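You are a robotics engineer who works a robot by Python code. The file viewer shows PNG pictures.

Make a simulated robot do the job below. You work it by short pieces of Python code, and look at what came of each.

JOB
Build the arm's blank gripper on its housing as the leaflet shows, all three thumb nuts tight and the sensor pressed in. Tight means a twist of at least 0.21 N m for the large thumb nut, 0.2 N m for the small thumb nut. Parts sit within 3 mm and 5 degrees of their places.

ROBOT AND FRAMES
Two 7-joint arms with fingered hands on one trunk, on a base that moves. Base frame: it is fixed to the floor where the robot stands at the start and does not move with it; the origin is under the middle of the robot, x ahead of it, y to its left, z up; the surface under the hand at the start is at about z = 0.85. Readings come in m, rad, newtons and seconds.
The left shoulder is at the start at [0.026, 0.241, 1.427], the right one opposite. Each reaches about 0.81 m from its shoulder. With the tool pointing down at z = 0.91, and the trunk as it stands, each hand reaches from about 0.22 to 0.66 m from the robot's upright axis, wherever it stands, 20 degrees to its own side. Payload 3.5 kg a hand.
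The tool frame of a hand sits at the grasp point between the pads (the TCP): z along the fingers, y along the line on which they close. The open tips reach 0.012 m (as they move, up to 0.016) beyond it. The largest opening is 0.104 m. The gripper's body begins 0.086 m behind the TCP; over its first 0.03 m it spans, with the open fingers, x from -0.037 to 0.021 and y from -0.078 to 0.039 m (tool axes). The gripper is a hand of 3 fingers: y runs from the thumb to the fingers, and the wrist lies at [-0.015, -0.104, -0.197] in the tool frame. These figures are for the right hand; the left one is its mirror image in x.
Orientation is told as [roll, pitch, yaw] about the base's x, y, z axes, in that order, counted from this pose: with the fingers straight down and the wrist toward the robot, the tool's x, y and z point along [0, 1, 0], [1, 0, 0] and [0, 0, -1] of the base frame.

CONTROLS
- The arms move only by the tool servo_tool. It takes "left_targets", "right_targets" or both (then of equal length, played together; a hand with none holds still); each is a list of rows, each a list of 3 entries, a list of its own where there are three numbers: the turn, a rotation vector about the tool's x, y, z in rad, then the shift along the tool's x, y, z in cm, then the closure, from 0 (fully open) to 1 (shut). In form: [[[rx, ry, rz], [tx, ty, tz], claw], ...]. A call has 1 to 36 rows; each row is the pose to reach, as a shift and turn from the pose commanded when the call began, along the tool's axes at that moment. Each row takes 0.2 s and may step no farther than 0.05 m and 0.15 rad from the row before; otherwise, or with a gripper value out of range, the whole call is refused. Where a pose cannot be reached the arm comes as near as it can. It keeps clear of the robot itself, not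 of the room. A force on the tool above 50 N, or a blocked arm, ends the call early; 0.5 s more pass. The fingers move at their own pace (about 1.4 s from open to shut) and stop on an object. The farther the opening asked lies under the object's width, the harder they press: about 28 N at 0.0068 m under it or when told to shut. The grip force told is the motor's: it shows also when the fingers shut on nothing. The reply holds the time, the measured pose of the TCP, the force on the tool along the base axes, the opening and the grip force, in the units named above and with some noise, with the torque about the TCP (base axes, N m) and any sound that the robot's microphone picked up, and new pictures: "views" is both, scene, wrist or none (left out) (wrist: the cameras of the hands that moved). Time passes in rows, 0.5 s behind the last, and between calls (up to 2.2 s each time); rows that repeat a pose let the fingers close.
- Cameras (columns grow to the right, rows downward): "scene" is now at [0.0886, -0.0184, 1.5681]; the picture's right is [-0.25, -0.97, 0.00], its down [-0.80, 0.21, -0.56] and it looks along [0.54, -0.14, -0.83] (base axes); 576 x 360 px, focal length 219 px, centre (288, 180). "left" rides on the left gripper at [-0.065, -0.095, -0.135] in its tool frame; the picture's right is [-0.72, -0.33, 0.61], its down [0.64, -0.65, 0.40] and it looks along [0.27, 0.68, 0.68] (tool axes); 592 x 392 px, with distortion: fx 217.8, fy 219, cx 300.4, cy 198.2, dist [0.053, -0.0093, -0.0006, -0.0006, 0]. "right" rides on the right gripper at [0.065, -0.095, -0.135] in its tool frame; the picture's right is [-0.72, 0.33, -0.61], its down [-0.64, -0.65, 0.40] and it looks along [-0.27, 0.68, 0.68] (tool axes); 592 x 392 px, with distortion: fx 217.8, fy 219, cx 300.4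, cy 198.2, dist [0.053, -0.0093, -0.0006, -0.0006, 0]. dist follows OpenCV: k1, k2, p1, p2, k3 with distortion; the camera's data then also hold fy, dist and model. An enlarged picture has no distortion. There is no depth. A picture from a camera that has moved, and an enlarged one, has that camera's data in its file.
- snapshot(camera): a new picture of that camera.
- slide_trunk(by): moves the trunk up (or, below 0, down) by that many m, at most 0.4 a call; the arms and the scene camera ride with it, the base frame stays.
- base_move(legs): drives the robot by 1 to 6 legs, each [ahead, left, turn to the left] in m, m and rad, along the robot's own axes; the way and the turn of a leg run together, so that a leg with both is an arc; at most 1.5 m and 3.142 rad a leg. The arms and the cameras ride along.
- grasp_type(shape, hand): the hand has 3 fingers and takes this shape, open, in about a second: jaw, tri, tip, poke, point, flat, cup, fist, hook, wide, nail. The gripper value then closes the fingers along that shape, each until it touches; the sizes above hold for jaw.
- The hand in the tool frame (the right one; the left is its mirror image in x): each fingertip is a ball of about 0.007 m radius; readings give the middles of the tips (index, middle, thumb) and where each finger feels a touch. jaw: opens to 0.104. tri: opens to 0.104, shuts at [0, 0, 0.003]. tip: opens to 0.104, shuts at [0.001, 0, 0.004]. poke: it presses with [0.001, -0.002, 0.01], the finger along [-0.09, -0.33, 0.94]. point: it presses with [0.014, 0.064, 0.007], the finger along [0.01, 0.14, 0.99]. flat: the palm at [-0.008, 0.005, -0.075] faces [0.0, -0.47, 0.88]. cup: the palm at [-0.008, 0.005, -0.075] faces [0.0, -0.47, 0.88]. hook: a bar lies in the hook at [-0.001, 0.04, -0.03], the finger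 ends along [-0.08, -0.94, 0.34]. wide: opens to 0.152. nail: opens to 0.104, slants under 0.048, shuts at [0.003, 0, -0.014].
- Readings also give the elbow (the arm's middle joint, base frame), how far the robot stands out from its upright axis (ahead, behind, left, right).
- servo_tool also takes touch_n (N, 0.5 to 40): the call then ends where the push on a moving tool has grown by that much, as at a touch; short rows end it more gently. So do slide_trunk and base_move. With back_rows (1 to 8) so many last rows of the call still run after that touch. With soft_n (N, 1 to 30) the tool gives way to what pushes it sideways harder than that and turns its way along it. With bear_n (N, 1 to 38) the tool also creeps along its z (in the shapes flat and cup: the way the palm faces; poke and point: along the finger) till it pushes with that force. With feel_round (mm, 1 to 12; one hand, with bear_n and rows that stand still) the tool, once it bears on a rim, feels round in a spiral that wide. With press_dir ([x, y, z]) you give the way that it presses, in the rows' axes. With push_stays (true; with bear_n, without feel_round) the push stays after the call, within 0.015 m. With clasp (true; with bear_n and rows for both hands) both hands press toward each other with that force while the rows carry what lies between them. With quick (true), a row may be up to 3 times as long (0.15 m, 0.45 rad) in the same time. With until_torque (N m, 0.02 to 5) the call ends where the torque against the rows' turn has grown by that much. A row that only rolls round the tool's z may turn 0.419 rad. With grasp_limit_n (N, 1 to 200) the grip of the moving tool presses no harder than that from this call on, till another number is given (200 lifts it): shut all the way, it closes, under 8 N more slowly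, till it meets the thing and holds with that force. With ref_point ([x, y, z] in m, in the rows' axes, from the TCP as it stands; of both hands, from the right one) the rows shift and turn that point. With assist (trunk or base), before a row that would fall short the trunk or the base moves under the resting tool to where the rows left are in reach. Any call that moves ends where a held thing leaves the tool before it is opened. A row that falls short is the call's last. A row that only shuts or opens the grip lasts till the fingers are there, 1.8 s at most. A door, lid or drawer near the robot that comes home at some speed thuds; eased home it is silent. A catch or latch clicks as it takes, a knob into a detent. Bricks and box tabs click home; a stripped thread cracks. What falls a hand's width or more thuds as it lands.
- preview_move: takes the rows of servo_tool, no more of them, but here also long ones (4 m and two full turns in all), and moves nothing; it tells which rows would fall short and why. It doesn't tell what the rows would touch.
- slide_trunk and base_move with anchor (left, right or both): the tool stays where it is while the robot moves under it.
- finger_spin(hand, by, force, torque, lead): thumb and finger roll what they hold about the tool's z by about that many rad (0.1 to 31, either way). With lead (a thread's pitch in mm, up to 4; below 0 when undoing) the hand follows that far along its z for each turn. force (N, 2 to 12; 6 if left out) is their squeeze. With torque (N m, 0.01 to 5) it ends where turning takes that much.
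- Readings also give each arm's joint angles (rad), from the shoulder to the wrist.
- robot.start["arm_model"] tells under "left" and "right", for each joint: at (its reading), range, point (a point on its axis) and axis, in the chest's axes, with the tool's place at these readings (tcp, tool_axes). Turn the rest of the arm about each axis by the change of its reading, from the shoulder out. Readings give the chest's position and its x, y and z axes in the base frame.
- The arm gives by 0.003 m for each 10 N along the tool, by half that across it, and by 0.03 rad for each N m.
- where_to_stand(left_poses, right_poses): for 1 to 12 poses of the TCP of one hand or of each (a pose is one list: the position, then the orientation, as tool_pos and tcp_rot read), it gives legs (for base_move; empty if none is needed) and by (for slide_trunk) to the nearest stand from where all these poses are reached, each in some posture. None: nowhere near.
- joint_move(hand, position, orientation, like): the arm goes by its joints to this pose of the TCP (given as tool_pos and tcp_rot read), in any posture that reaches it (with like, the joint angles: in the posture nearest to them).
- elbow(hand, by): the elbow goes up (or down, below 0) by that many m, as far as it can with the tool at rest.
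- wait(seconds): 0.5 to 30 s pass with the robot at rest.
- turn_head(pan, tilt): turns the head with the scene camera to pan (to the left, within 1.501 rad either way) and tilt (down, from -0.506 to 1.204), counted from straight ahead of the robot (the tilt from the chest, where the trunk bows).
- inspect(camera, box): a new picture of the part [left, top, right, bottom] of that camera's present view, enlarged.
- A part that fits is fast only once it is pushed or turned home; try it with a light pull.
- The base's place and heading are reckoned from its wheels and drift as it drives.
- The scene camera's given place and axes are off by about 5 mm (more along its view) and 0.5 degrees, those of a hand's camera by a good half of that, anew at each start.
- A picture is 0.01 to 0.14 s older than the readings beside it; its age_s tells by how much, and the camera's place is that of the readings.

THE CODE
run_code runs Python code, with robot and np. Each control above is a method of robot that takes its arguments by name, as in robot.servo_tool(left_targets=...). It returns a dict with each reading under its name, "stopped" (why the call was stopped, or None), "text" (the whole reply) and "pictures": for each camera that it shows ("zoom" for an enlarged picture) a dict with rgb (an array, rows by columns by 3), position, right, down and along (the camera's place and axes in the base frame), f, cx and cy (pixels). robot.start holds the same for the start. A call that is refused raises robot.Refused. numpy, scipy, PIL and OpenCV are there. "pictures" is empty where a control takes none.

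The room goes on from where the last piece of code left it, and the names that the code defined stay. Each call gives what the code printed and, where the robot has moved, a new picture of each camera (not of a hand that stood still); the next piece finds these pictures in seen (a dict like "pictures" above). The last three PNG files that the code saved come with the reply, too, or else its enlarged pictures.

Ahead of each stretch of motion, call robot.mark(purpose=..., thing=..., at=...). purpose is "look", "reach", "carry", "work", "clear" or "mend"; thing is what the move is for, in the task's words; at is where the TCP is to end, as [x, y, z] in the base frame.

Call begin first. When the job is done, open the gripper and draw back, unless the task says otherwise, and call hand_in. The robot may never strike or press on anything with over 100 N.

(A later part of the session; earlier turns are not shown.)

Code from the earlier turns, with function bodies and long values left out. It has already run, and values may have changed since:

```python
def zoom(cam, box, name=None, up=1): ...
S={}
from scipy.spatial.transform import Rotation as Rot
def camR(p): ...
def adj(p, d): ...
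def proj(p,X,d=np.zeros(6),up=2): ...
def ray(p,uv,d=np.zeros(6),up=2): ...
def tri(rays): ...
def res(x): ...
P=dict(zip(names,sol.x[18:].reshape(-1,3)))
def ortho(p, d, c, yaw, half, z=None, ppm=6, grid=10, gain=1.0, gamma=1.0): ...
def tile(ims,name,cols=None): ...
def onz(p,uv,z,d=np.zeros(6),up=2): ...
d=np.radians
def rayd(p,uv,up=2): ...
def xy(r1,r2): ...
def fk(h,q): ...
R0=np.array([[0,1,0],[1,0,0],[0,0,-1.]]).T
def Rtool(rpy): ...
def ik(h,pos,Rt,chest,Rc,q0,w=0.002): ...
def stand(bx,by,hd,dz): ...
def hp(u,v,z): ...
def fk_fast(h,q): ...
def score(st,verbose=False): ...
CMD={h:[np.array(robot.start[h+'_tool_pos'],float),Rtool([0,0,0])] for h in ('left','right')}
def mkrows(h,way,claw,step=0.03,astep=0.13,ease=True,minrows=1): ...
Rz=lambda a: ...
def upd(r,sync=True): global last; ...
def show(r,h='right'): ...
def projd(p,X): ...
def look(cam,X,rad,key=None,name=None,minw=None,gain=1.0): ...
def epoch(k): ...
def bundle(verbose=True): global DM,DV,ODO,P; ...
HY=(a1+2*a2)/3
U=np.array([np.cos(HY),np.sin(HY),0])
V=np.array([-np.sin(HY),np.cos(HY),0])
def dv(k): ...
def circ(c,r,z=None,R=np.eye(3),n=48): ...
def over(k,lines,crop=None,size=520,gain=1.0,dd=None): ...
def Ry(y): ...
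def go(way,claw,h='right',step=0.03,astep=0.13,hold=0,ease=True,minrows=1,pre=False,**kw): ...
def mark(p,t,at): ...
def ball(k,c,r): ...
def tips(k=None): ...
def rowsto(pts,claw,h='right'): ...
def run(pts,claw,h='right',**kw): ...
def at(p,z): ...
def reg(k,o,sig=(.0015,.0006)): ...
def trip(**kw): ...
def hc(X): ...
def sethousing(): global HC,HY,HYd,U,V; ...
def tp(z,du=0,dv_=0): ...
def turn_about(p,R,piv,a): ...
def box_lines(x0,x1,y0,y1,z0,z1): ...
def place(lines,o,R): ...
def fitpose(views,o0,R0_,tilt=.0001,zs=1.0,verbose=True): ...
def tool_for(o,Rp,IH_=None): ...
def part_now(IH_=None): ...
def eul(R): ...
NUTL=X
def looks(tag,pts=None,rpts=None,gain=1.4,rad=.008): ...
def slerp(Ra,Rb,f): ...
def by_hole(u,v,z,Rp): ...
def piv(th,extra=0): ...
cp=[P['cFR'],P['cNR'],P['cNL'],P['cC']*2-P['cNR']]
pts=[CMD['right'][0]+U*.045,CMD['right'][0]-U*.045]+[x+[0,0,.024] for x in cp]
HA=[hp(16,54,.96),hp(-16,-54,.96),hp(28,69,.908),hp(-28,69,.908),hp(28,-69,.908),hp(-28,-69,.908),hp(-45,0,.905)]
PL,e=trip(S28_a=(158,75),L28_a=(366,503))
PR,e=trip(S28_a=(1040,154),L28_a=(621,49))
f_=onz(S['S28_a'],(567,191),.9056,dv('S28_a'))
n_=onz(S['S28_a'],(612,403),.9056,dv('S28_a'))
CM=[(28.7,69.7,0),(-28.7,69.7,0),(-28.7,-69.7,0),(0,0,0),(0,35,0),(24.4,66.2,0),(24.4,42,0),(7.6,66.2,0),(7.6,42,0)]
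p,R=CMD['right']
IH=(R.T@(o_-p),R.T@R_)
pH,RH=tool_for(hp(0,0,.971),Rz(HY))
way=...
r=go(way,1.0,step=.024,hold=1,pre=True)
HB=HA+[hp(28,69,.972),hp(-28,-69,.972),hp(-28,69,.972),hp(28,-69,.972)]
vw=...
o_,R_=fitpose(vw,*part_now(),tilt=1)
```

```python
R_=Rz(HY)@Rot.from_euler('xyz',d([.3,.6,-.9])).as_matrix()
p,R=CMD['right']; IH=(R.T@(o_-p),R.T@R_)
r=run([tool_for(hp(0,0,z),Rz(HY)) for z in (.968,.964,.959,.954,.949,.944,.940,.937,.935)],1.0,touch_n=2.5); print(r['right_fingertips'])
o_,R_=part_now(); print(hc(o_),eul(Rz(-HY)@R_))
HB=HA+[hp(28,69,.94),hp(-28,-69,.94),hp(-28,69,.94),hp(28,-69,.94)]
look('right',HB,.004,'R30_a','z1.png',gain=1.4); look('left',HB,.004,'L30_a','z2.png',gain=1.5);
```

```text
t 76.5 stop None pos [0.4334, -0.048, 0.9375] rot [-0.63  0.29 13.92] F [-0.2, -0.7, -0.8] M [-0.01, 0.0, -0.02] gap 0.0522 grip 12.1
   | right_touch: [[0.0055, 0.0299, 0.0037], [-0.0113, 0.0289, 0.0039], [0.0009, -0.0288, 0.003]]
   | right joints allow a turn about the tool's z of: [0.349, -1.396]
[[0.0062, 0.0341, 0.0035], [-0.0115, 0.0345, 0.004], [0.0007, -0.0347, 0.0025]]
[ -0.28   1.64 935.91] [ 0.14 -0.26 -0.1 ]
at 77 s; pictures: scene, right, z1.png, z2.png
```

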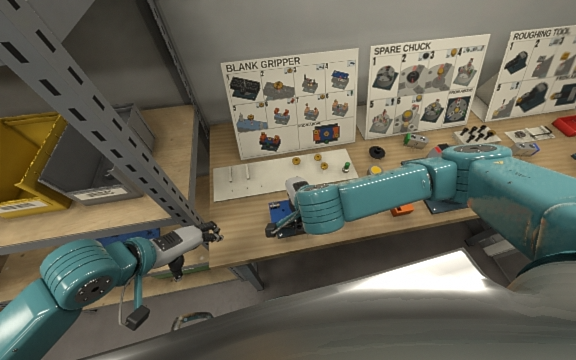

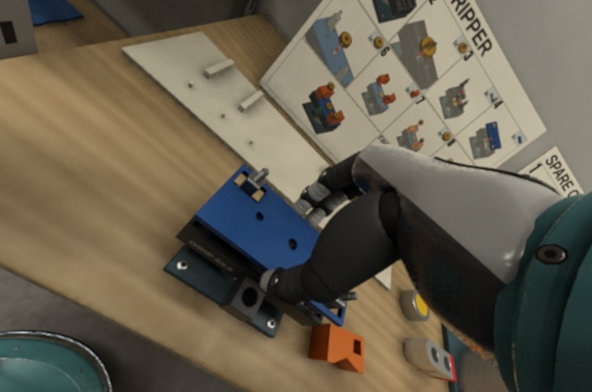

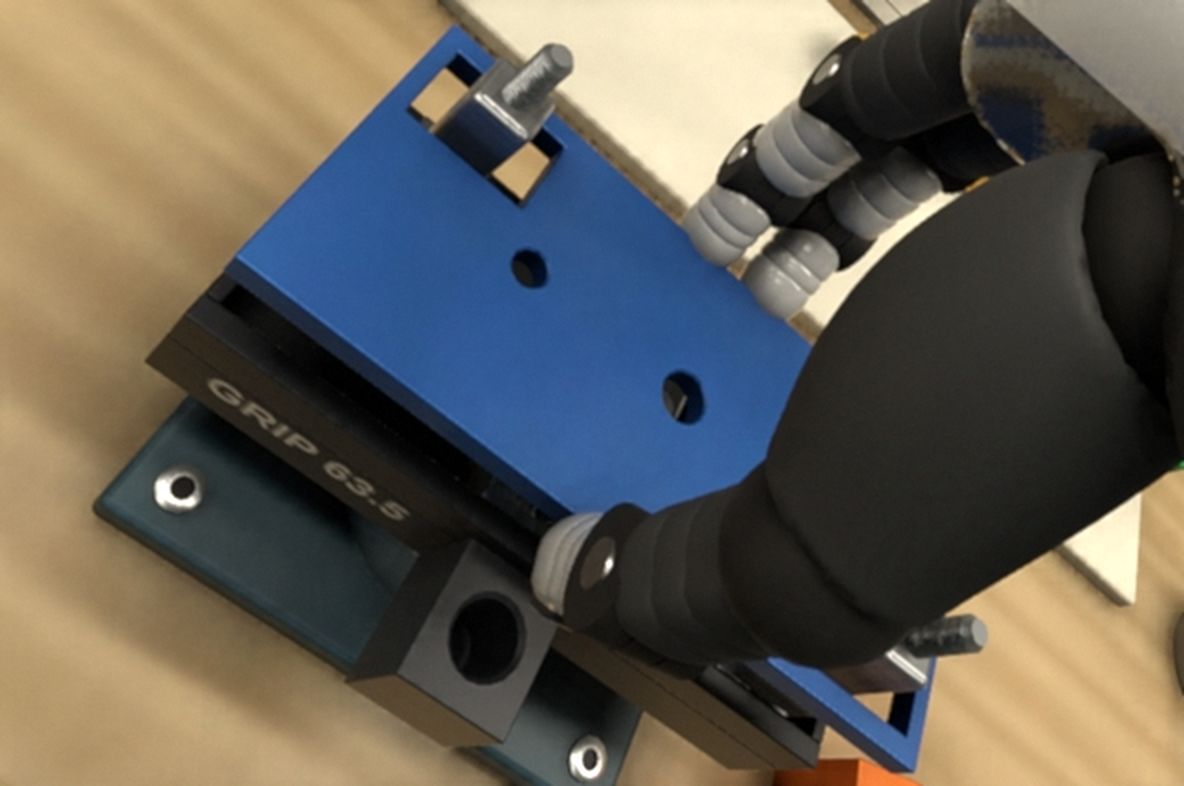

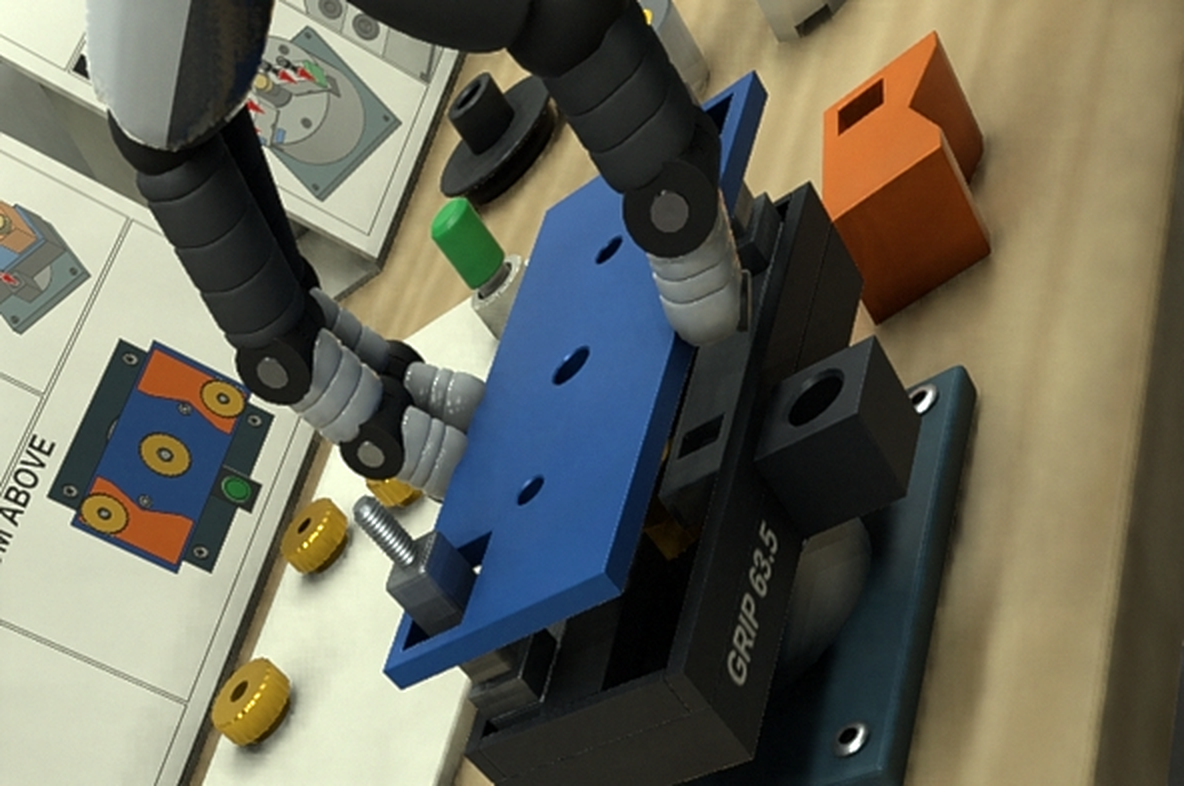

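```python
P['PL']=PL; P['PR']=PR
reg('R30_a',dict(NL=(183,316),NR=(815,767),sock=(487,638),scrL=(183,488),scrR=(590,758),PL=(560,57),PR=(978,634)),sig=(.003,.002))
reg('L30_a',dict(FL=(464,752),NL=(684,670),NR=(811,181),sock=(815,396),scrL=(851,737),PL=(364,505)))
vw={'R30_a':list(zip(CM,[(456,25),(234,257),(915,771),(684,397),(529,268),(459,52),(567,145),(409,111),(522,207)])),
'L30_a':[((28.7,69.7,0),(383,670)),((-28.7,69.7,0),(604,573)),((28.7,-69.7,0),(548,212)),((-28.7,-69.7,0),(752,69)),((0,0,0),(571,365)),((0,35,0),(530,489)),((0,-35,0),(608,250)),((28.7,69.7,-5.6),(402,689)),((-28.7,69.7,-5.6),(622,595)),((-28.7,-69.7,-5.6),(767,93))]}
for k in ['R30_a','L30_a']:
    o_,R_=fitpose({k:vw[k]},*part_now(),tilt=1); print(k,hc(o_),eul(Rz(-HY)@R_))
o_,R_=fitpose(vw,*part_now(),tilt=1); print(hc(o_),eul(Rz(-HY)@R_))
```

```text
R30_a e [-0.0012 -0.002  -0.0006 -0.0002 -0.0002  0.0015] res [0.4 0.9 1.4 0.6 0.6 1.  2.1]
L30_a e [ 0.0001 -0.0004 -0.0002 -0.0002 -0.0002  0.0002] res [1.  1.1 0.6 0.9 1.9 0.7]
shift mm [ 0.694  -1.6888 -1.8341] rot deg [-0.2686 -1.0733 -0.4573] res [1.5 0.6 0.4 1.5 1.3 0.9 1.  4.1 2.6]
R30_a [  0.    -0.17 934.08] [-0.37 -1.24 -0.55]
shift mm [ 0.7565 -1.7037 -1.763 ] rot deg [-0.2498  0.573  -0.2464] res [1.  1.4 3.3 1.1 0.7 1.6 0.8 0.3 1.  1.1]
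L30_a [  0.06  -0.2  934.15] [ 0.02  0.35 -0.34]
shift mm [ 0.6348 -1.6857 -1.7259] rot deg [-0.1568  0.288  -0.2912] res [0.6 3.  1.3 1.6 1.9 0.3 2.4 4.  2.6 0.1 0.8 4.  2.1 0.5 1.4 1.3 0.7 0.4 1.7]
[ -0.06  -0.15 934.18] [ 0.05  0.06 -0.39]
at 77 s; pictures: none, as the robot has not moved
```

```python
p,R=CMD['right']; IH=(R.T@(o_-p),R.T@R_)
r=run([tool_for(hp(0,0,z),Rz(HY)) for z in (.932,.9295,.927,.9245,.9225,.921,.9195,.918,.9165,.915,.9138,.9128,.9118)],1.0,touch_n=4); print(r['right_fingertips'])
o_,R_=part_now(); print(hc(o_),eul(Rz(-HY)@R_))
look('right',HA,.004,'R31_a','z1.png',gain=1.4); look('left',HA,.004,'L31_a','z2.png',gain=1.5);
```

```text
t 79.2 stop stopped in row 11 (right hand): the force on the tool changed by as much as was asked; the commanded pose now lies on the row's line, as far along as the tool got pos [0.4328, -0.0482, 0.9219] rot [-0.57  0.23 14.44] F [0.0, -0.3, 0.6] M [0.02, -0.03, -0.02] gap 0.0522 grip 11.9
   | right_touch: [[0.0065, 0.0291, 0.0039], [-0.0116, 0.0287, 0.0042], [0.0003, -0.0295, 0.002]]
   | right joints allow a turn about the tool's z of: [1.222, -1.396]
   | stopped in row 11 (right hand): the force on the tool changed by as much as was asked; the commanded pose now lies on the row's line, as far along as the tool got
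[[0.0062, 0.0341, 0.0035], [-0.0115, 0.0345, 0.004], [0.0007, -0.0347, 0.0025]]
[ -0.65  -0.22 918.58] [ 0.11 -0.    0.13]
at 79 s; pictures: scene, right, z1.png, z2.png
```

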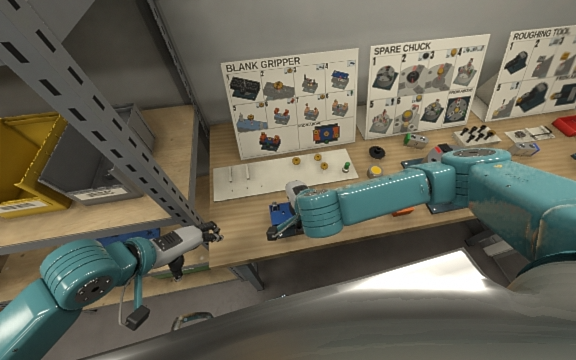

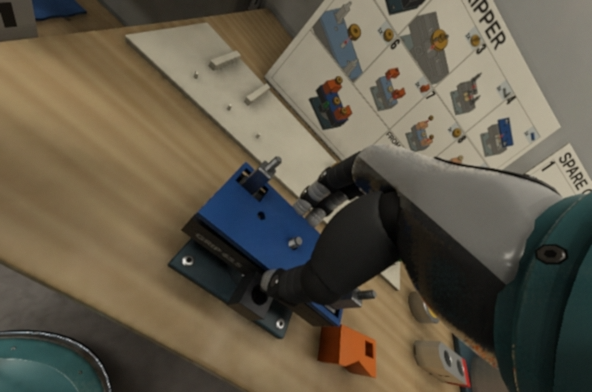

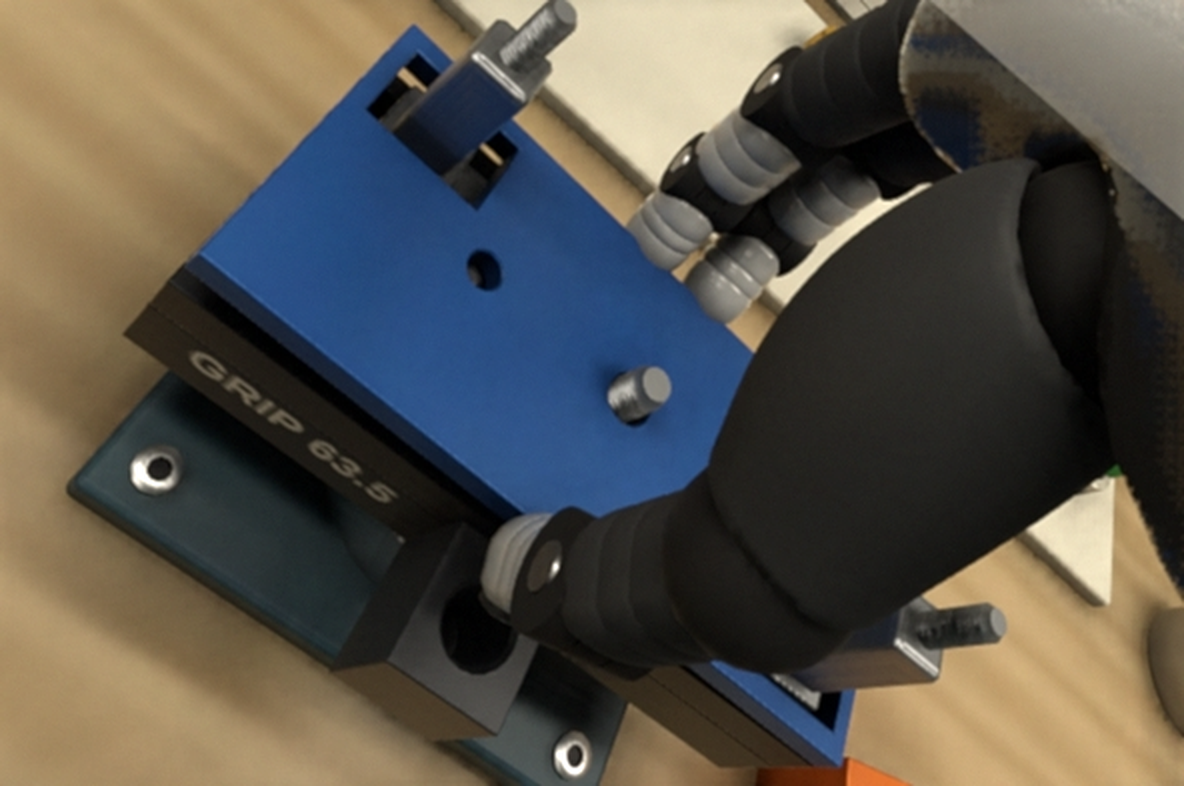

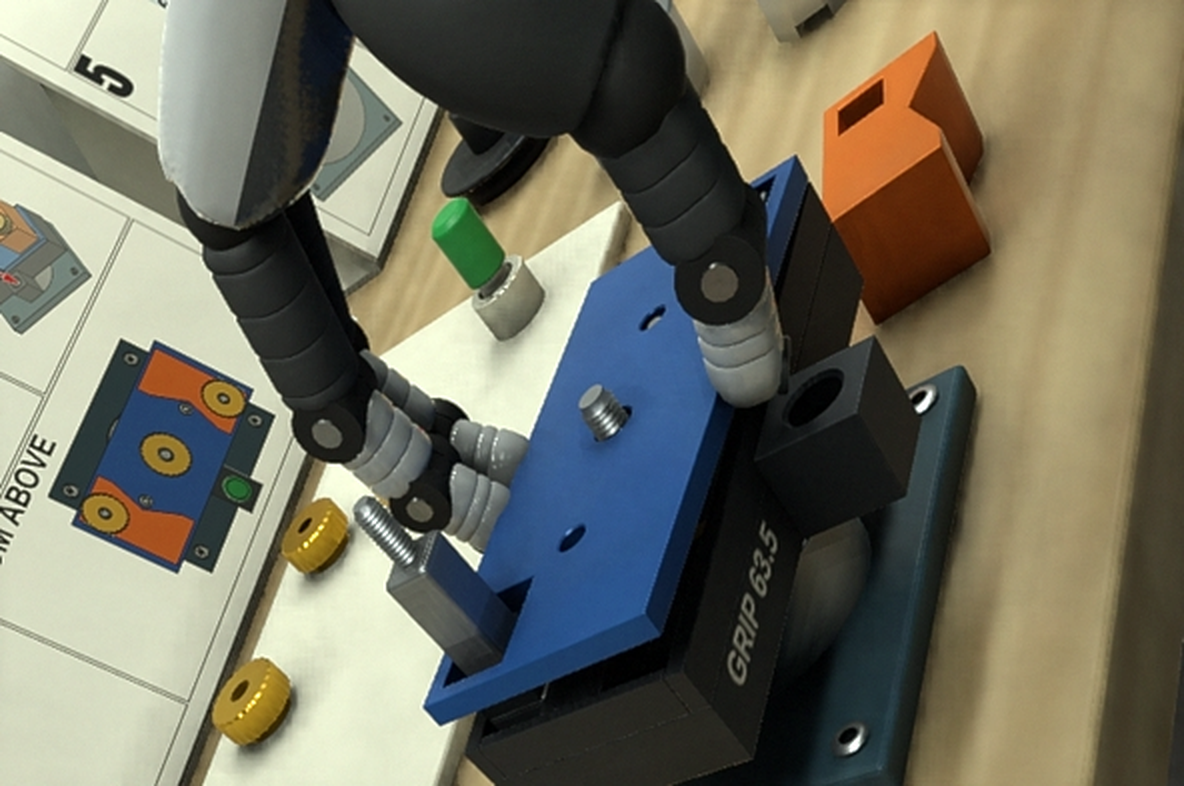

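```python
reg('R31_a',dict(NL=(168,283),scrL=(160,467),scrR=(574,752),PL=(565,14),PR=(997,624),stud=(656,385)),sig=(.003,.002))
DV['L31']=DV['L30']
vw={'R31_a':[((28.7,69.7,0),(413,24)),((-28.7,69.7,0),(199,253)),((-28.7,-69.7,0),(838,766)),((0,35,0),(484,270)),((24.4,66.2,0),(417,53)),((24.4,42,0),(519,148)),((7.6,66.2,0),(366,111)),((7.6,42,0),(477,210))],
'L31_a':[((28.7,69.7,0),(424,707)),((-28.7,69.7,0),(646,613)),((28.7,-69.7,0),(592,283)),((-28.7,-69.7,0),(795,155)),((0,35,0),(571,537)),((0,-35,0),(653,318)),((28.7,69.7,-5.6),(441,726)),((-28.7,69.7,-5.6),(662,636)),((-28.7,-69.7,-5.6),(808,179))]}
o_,R_=fitpose(vw,*part_now(),tilt=1); print(hc(o_),eul(Rz(-HY)@R_))
for m in [(0,35,-5.6),(0,-35,-5.6),(24.4,54,-5.6),(7.6,54,-5.6),(-24.4,-54,-5.6),(-7.6,-54,-5.6),(0,-69.7,-5.6)]: print(m,hc(o_+R_@np.array(m)/1000))
look('right',[hp(16,54,.93),hp(0,35,.915)],.018,'R31_b','z1.png',gain=1.8); look('left',[hp(16,54,.915),hp(0,35,.915)],.018,'L31_b','z2.png',gain=2.5);
```

```text
R31_a e [-0.0026 -0.0019 -0.0025 -0.0003 -0.0001  0.0008] res [1.  1.  1.7 0.9 2.2 1.4]
shift mm [0.4228 0.1148 0.2325] rot deg [3.0831 0.879  0.2753] res [1.6 0.7 3.1 1.1 1.2 0.7 1.6 1.9 0.3 0.4 0.8 1.7 2.7 0.8 0.6 0.5 1. ]
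[ -0.22  -0.21 918.81] [3.31 0.12 0.41]
(0, 35, -5.6) [ -0.47  35.06 915.24]
(0, -35, -5.6) [  0.01 -34.82 911.2 ]
(24.4, 54, -5.6) [ 23.79  54.2  916.29]
(7.6, 54, -5.6) [  6.99  54.08 916.32]
(-24.4, -54, -5.6) [-24.25 -53.96 910.15]
(-7.6, -54, -5.6) [ -7.45 -53.84 910.12]
(0, -69.7, -5.6) [  0.26 -69.46 909.2 ]
at 79 s; pictures: z1.png, z2.png
```

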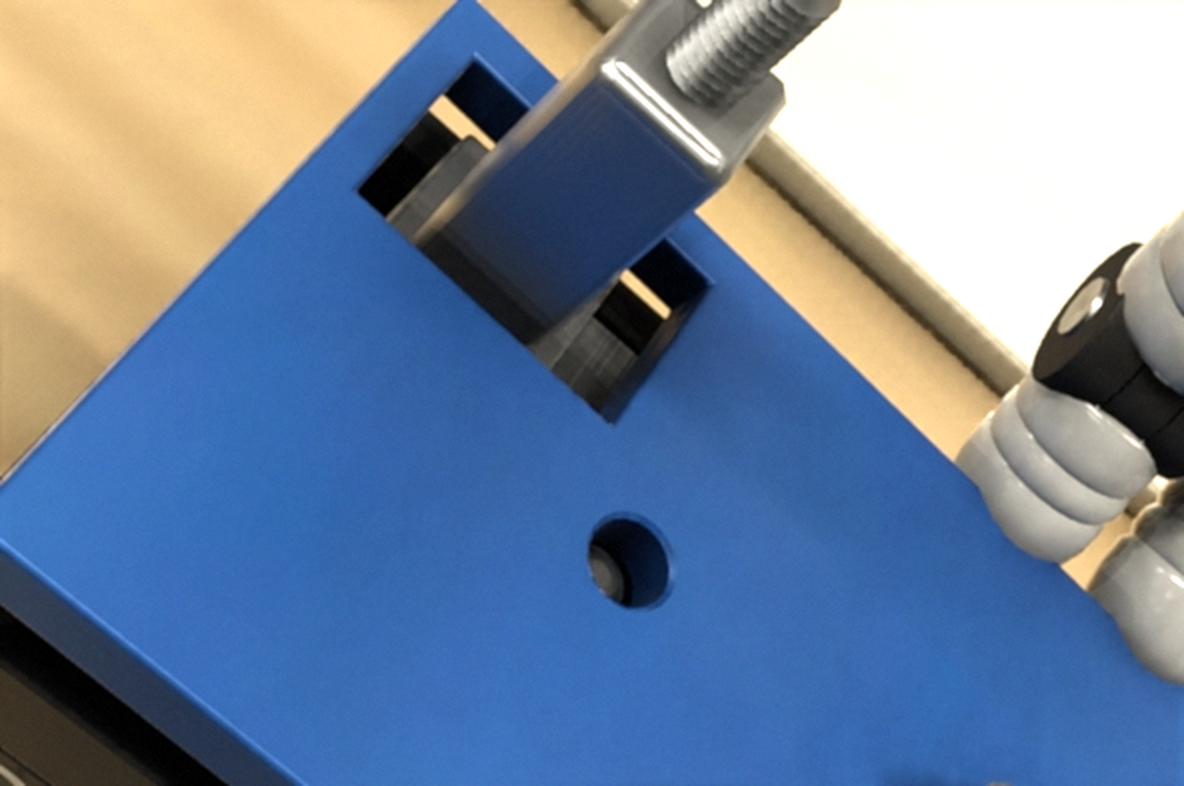

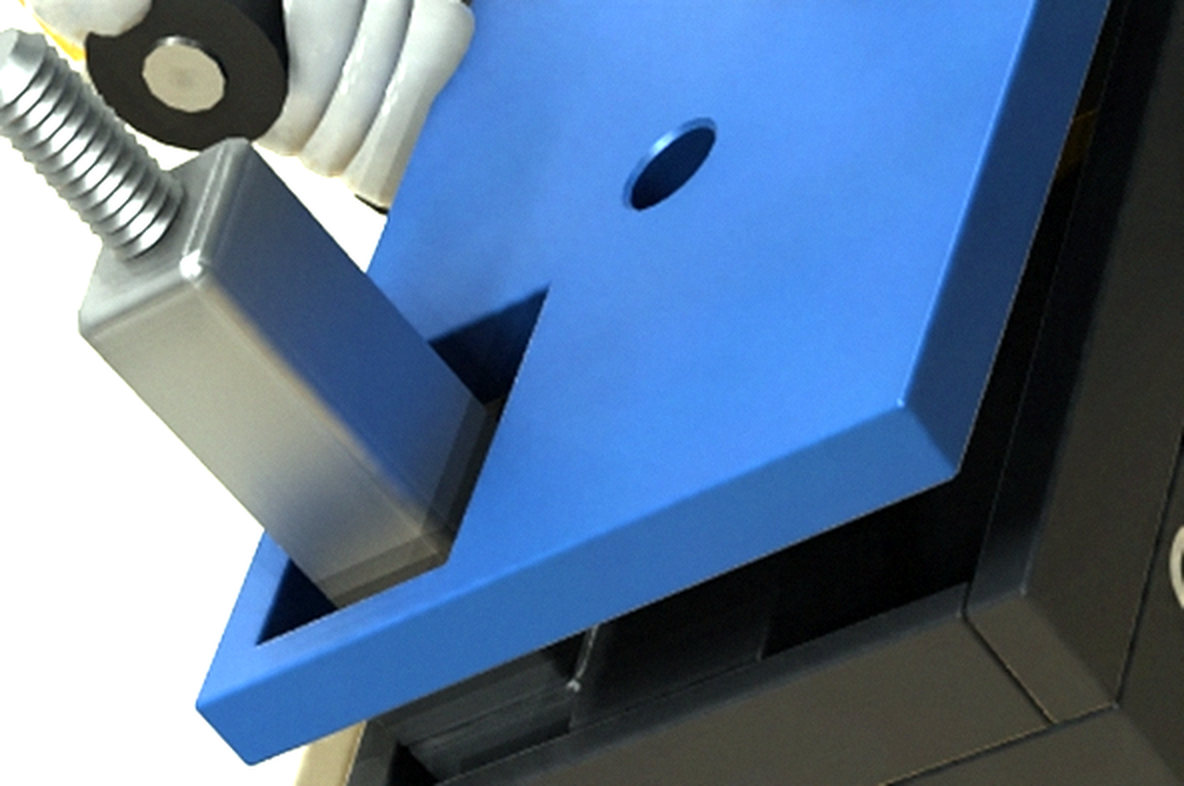

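```python
p,R=CMD['right']; pv=o_.copy()
def mv(du,dv_,dz,yaw): 
    q,Rq=turn_about(p,R,pv,d(yaw)); return (q+U*du/1000+V*dv_/1000+[0,0,dz/1000],Rq)
r=run([mv(.25,.1,.3,-.4),mv(.45,.2,.3,-.8),mv(.45,.2,-.5,-.8),mv(.4,.2,-1.6,-.7),mv(.35,.2,-2.8,-.6),mv(.3,.2,-4,-.5),mv(.3,.2,-5,-.45),mv(.3,.2,-6,-.45)],1.0,touch_n=4); print(r['right_fingertips'],hc(CMD['right'][0])-hc(p))
look('right',HA,.004,'R32_a','z1.png',gain=1.4); look('left',HA,.004,'L32_a','z2.png',gain=1.5);
```

```text
t 81.6 stop stopped in row 8 (right hand): the force on the tool changed by as much as was asked; the commanded pose now lies on the row's line, as far along as the tool got pos [0.4343, -0.0483, 0.9174] rot [-0.63  0.17 13.87] F [0.1, 0.1, 0.5] M [0.03, -0.05, -0.03] gap 0.0522 grip 12.2
   | right_touch: [[0.0055, 0.0289, 0.0036], [-0.0107, 0.0288, 0.0039], [-0.0007, -0.029, 0.0032]]
   | right joints allow a turn about the tool's z of: [0.524, -1.396]
   | stopped in row 8 (right hand): the force on the tool changed by as much as was asked; the commanded pose now lies on the row's line, as far along as the tool got
[[0.0062, 0.0341, 0.0035], [-0.0115, 0.0345, 0.004], [-0.0003, -0.034, 0.003]] [ 1.44 -0.45 -4.5 ]
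at 82 s; pictures: scene, right, z1.png, z2.png
```

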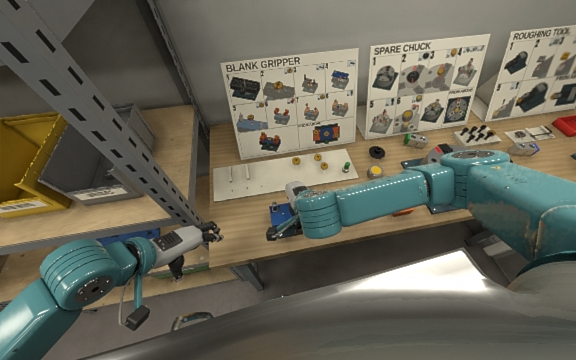

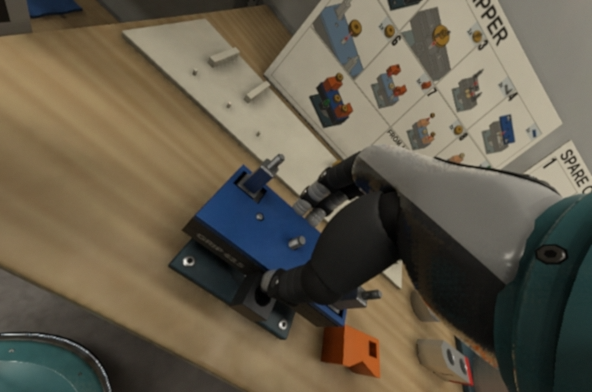

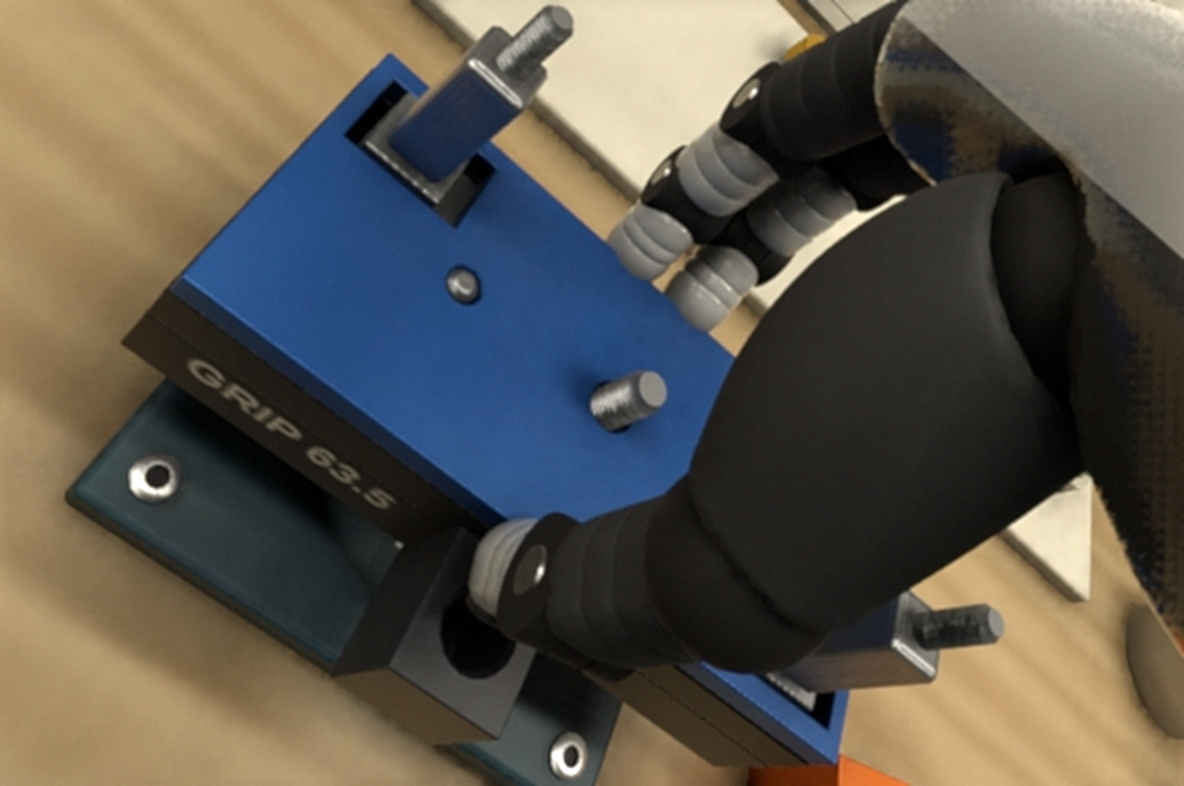

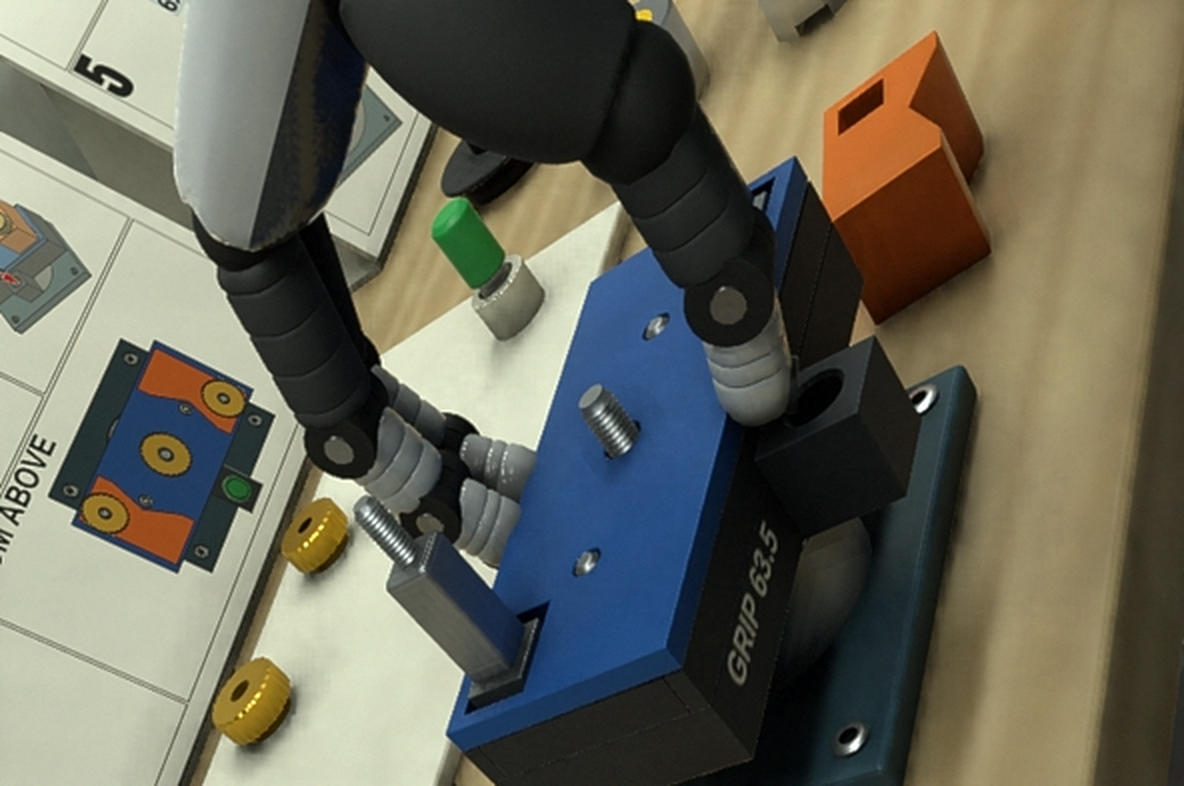

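```python
mark('clear','cover plate',CMD['right'][0]+[.02,0,.045])
p,R=CMD['right']
r=run([(p,R),(p+[0,0,.008],R),(p+[0,0,.024],R),(p+U*.008+[0,0,.038],R),(p+U*.025+[0,0,.044],R)],.34)
Rg=Ry(40); NOFF=np.array([.0004,-.001,0]); g=at(NUTL,.8718)-Rg@NOFF
mark('reach','large thumb nut',g)
r=upd(robot.grasp_type(shape='tip',hand='right'))
p,R=CMD['right']
r=go([(at(.5*(p+g),.955),Ry(28)),(at(g,.915)+[-.012,0,0],Rg),(at(g,.895),Rg)],(0,.58),pre=True,hold=1); print(g,r['right_fingertips'],r['right_joint angles'])
pts=[CMD['right'][0],NUTL,NUTL-[0,0,.012]]
looks(33,pts,rad=.03,gain=1.2)
```

```text
t 83.9 stop None pos [0.4597, -0.0423, 0.9593] rot [-0.63  0.34 13.98] F [0.1, 0.0, 0.0] M [0.01, 0.01, -0.03] gap 0.0685 grip 0.1
   | right joints allow a turn about the tool's z of: [1.222, -4.538]
t 87.2 stop None pos [0.6426, -0.0484, 0.895] rot [ 0.    0.17 39.82] F [0.2, -0.3, 0.3] M [0.01, -0.01, 0.0] gap 0.0416 grip 0.0
   | right joints allow a turn about the tool's z of: [1.92, -0.349]
[ 0.6436 -0.0486  0.8718] [[0.0008, 0.0292, 0.0036], [-0.0088, -0.0044, -0.0466], [-0.0001, -0.0291, 0.0026]] [1.11, 0.632, -1.51, 1.447, 0.764, -0.731, 0.695]
at 87 s; pictures: scene, right, z1.png, z2.png, z3.png
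```

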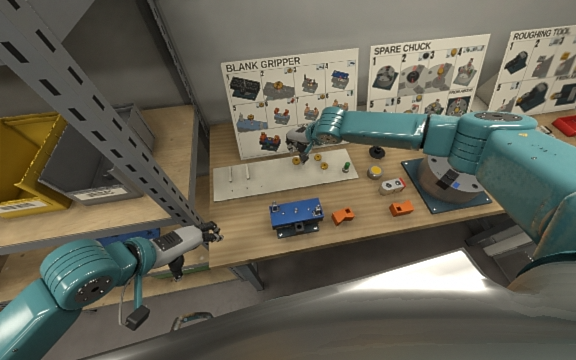

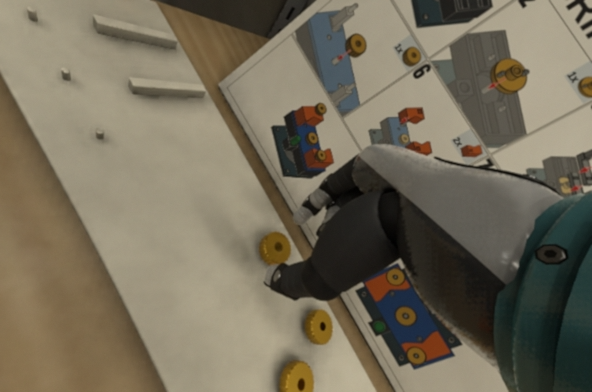

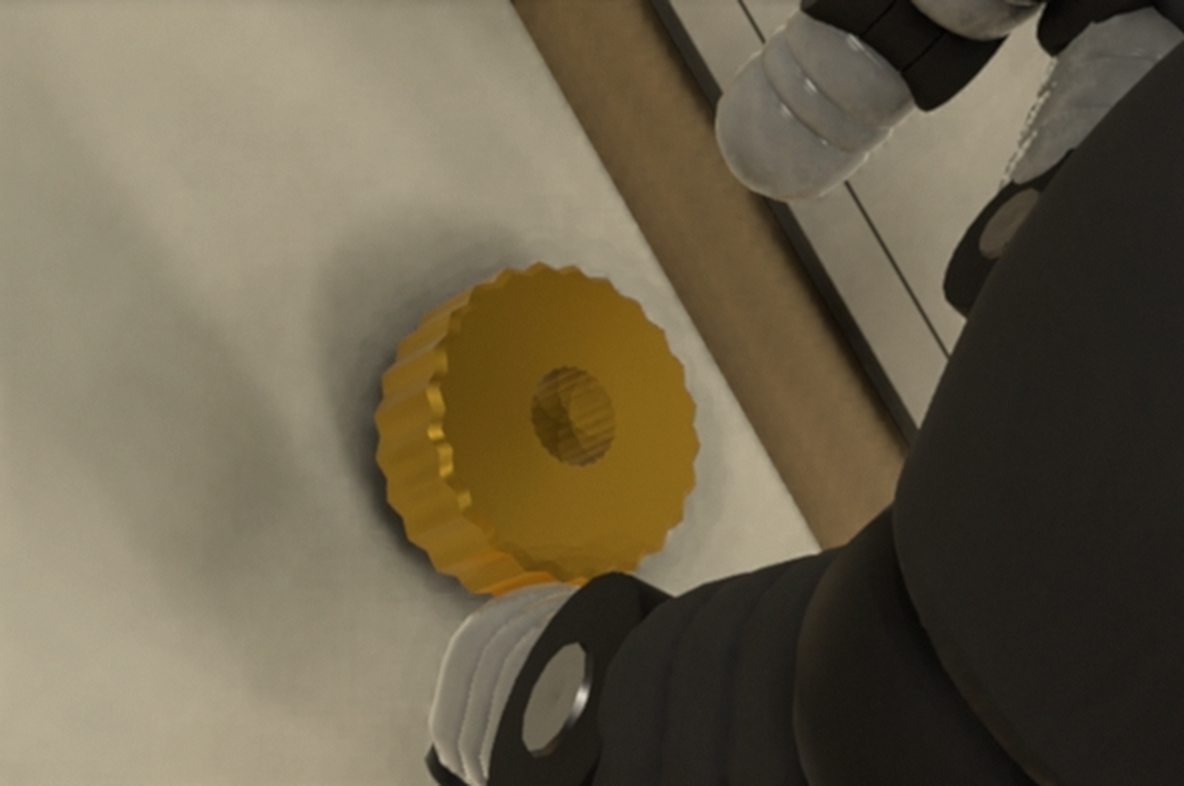

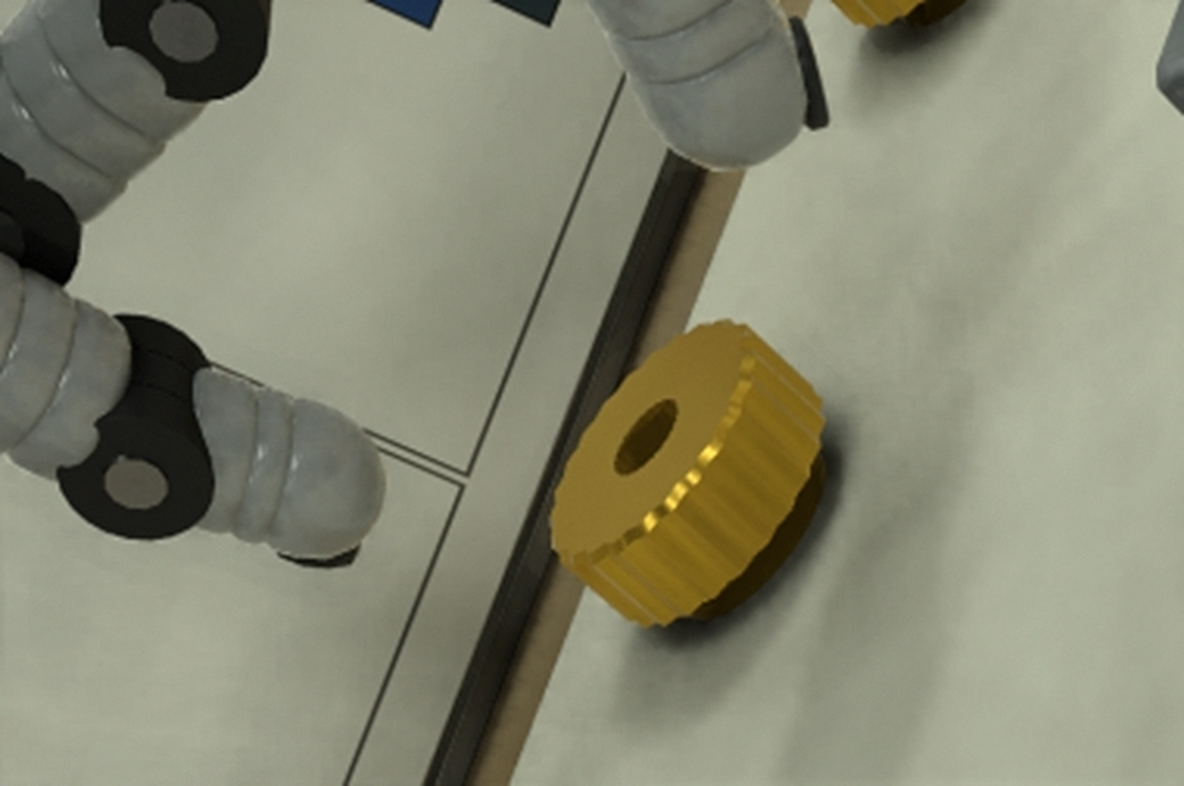

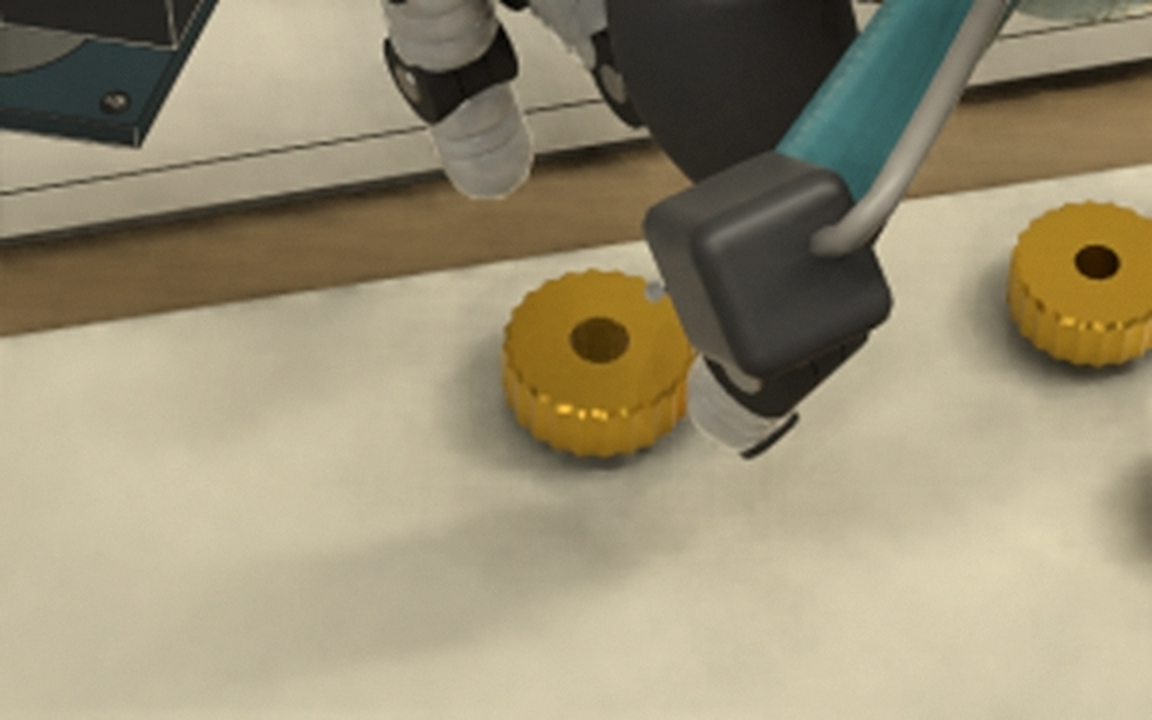

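```python
def tipcheck(tag,nut,ix,th):
    p,R=CMD['right']; kS,kL,kR=['%s%s_a'%(c,tag) for c in 'SLR']
    N,e=trip(**{kS:nut[0],kL:nut[1]}); I,e1=trip(**{kS:ix[0],kL:ix[1]}); T,e2=trip(**{kS:th[0],kL:th[1]})
    print('nut',N,e,'in tool',R.T@(N-p)*1000,'index',R.T@(I-p)*1000,e1,'thumb',R.T@(T-p)*1000,e2)
    N2=onz(S[kR],nut[2],N[2],dv(kR)); print('by hand cam',R.T@(N2-p)*1000, 'rel to tips',R.T@(N-(I+T)/2)*1000)
    return N,I,T,N2
N,I,T,N2=tipcheck(33,[(599,339),(646,436),(573,416)],[(487,152),(312,480)],[(738,405),(728,92)])
```

```text
nut [ 0.6431 -0.0486  0.872 ] [0.2, 0.4] in tool [-0.4898  0.2964 22.9583] index [ 0.4351 26.3485  4.3975] [0.5, 0.7] thumb [  1.3184 -31.83     3.9635] [4.6, 7.2]
by hand cam [-0.793  -0.4336 22.9605] rel to tips [-1.3666  3.0372 18.7778]
at 87 s; pictures: none, as the robot has not moved
```

```python
p,R=CMD['right']; sh=R@np.array([-.0011,.0007,0])
r=run([(p+sh+[0,0,-z],R) for z in (.008,.016,.021,.0235,.0235,.0235,.0235)],[.6,.62,.63,.63,.63,1,1],grasp_limit_n=7); print(r['right_fingertips'])
ft=np.array(r['right_fingertips'])
if abs(ft[0,0]-ft[2,0])<.004 and r['right_finger_gap']>.02:
    mark('carry','large thumb nut onto the centre stud',hp(0,0,.94))
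    p,R=CMD['right']
    r=run([(p+[0,0,z],R) for z in (.004,.011,.02)],1.0); print(r['right_fingertips'])
pts=[CMD['right'][0],CMD['right'][0]-[0,0,.012]]
looks(34,pts,rad=.025,gain=1.2)
```

```text
t 90.0 stop None pos [0.6435, -0.0496, 0.872] rot [ 0.06  0.23 39.76] F [-0.3, -0.7, -0.8] M [0.02, 0.03, -0.02] gap 0.0209 grip 7.7
   | right_touch: [[-0.0013, 0.012, 0.004], -, [0.0022, -0.014, 0.0032]]
   | right joints allow a turn about the tool's z of: [1.92, -0.175]
[[0.0, 0.0172, 0.0041], [-0.0096, -0.0028, -0.0533], [0.0002, -0.0195, 0.0025]]
t 91.0 stop None pos [0.6413, -0.0492, 0.8925] rot [ 0.06  0.23 39.76] F [0.1, -0.2, -0.7] M [0.01, 0.0, -0.03] gap 0.0209 grip 7.4
   | right_touch: [[-0.0008, 0.0136, 0.0035], -, [0.0023, -0.0137, 0.0033]]
   | right joints allow a turn about the tool's z of: [1.92, -0.349]
[[0.0004, 0.0176, 0.004], [-0.0094, -0.0028, -0.0586], [0.0005, -0.0193, 0.0028]]
at 91 s; pictures: scene, right, z1.png, z2.png, z3.png
```

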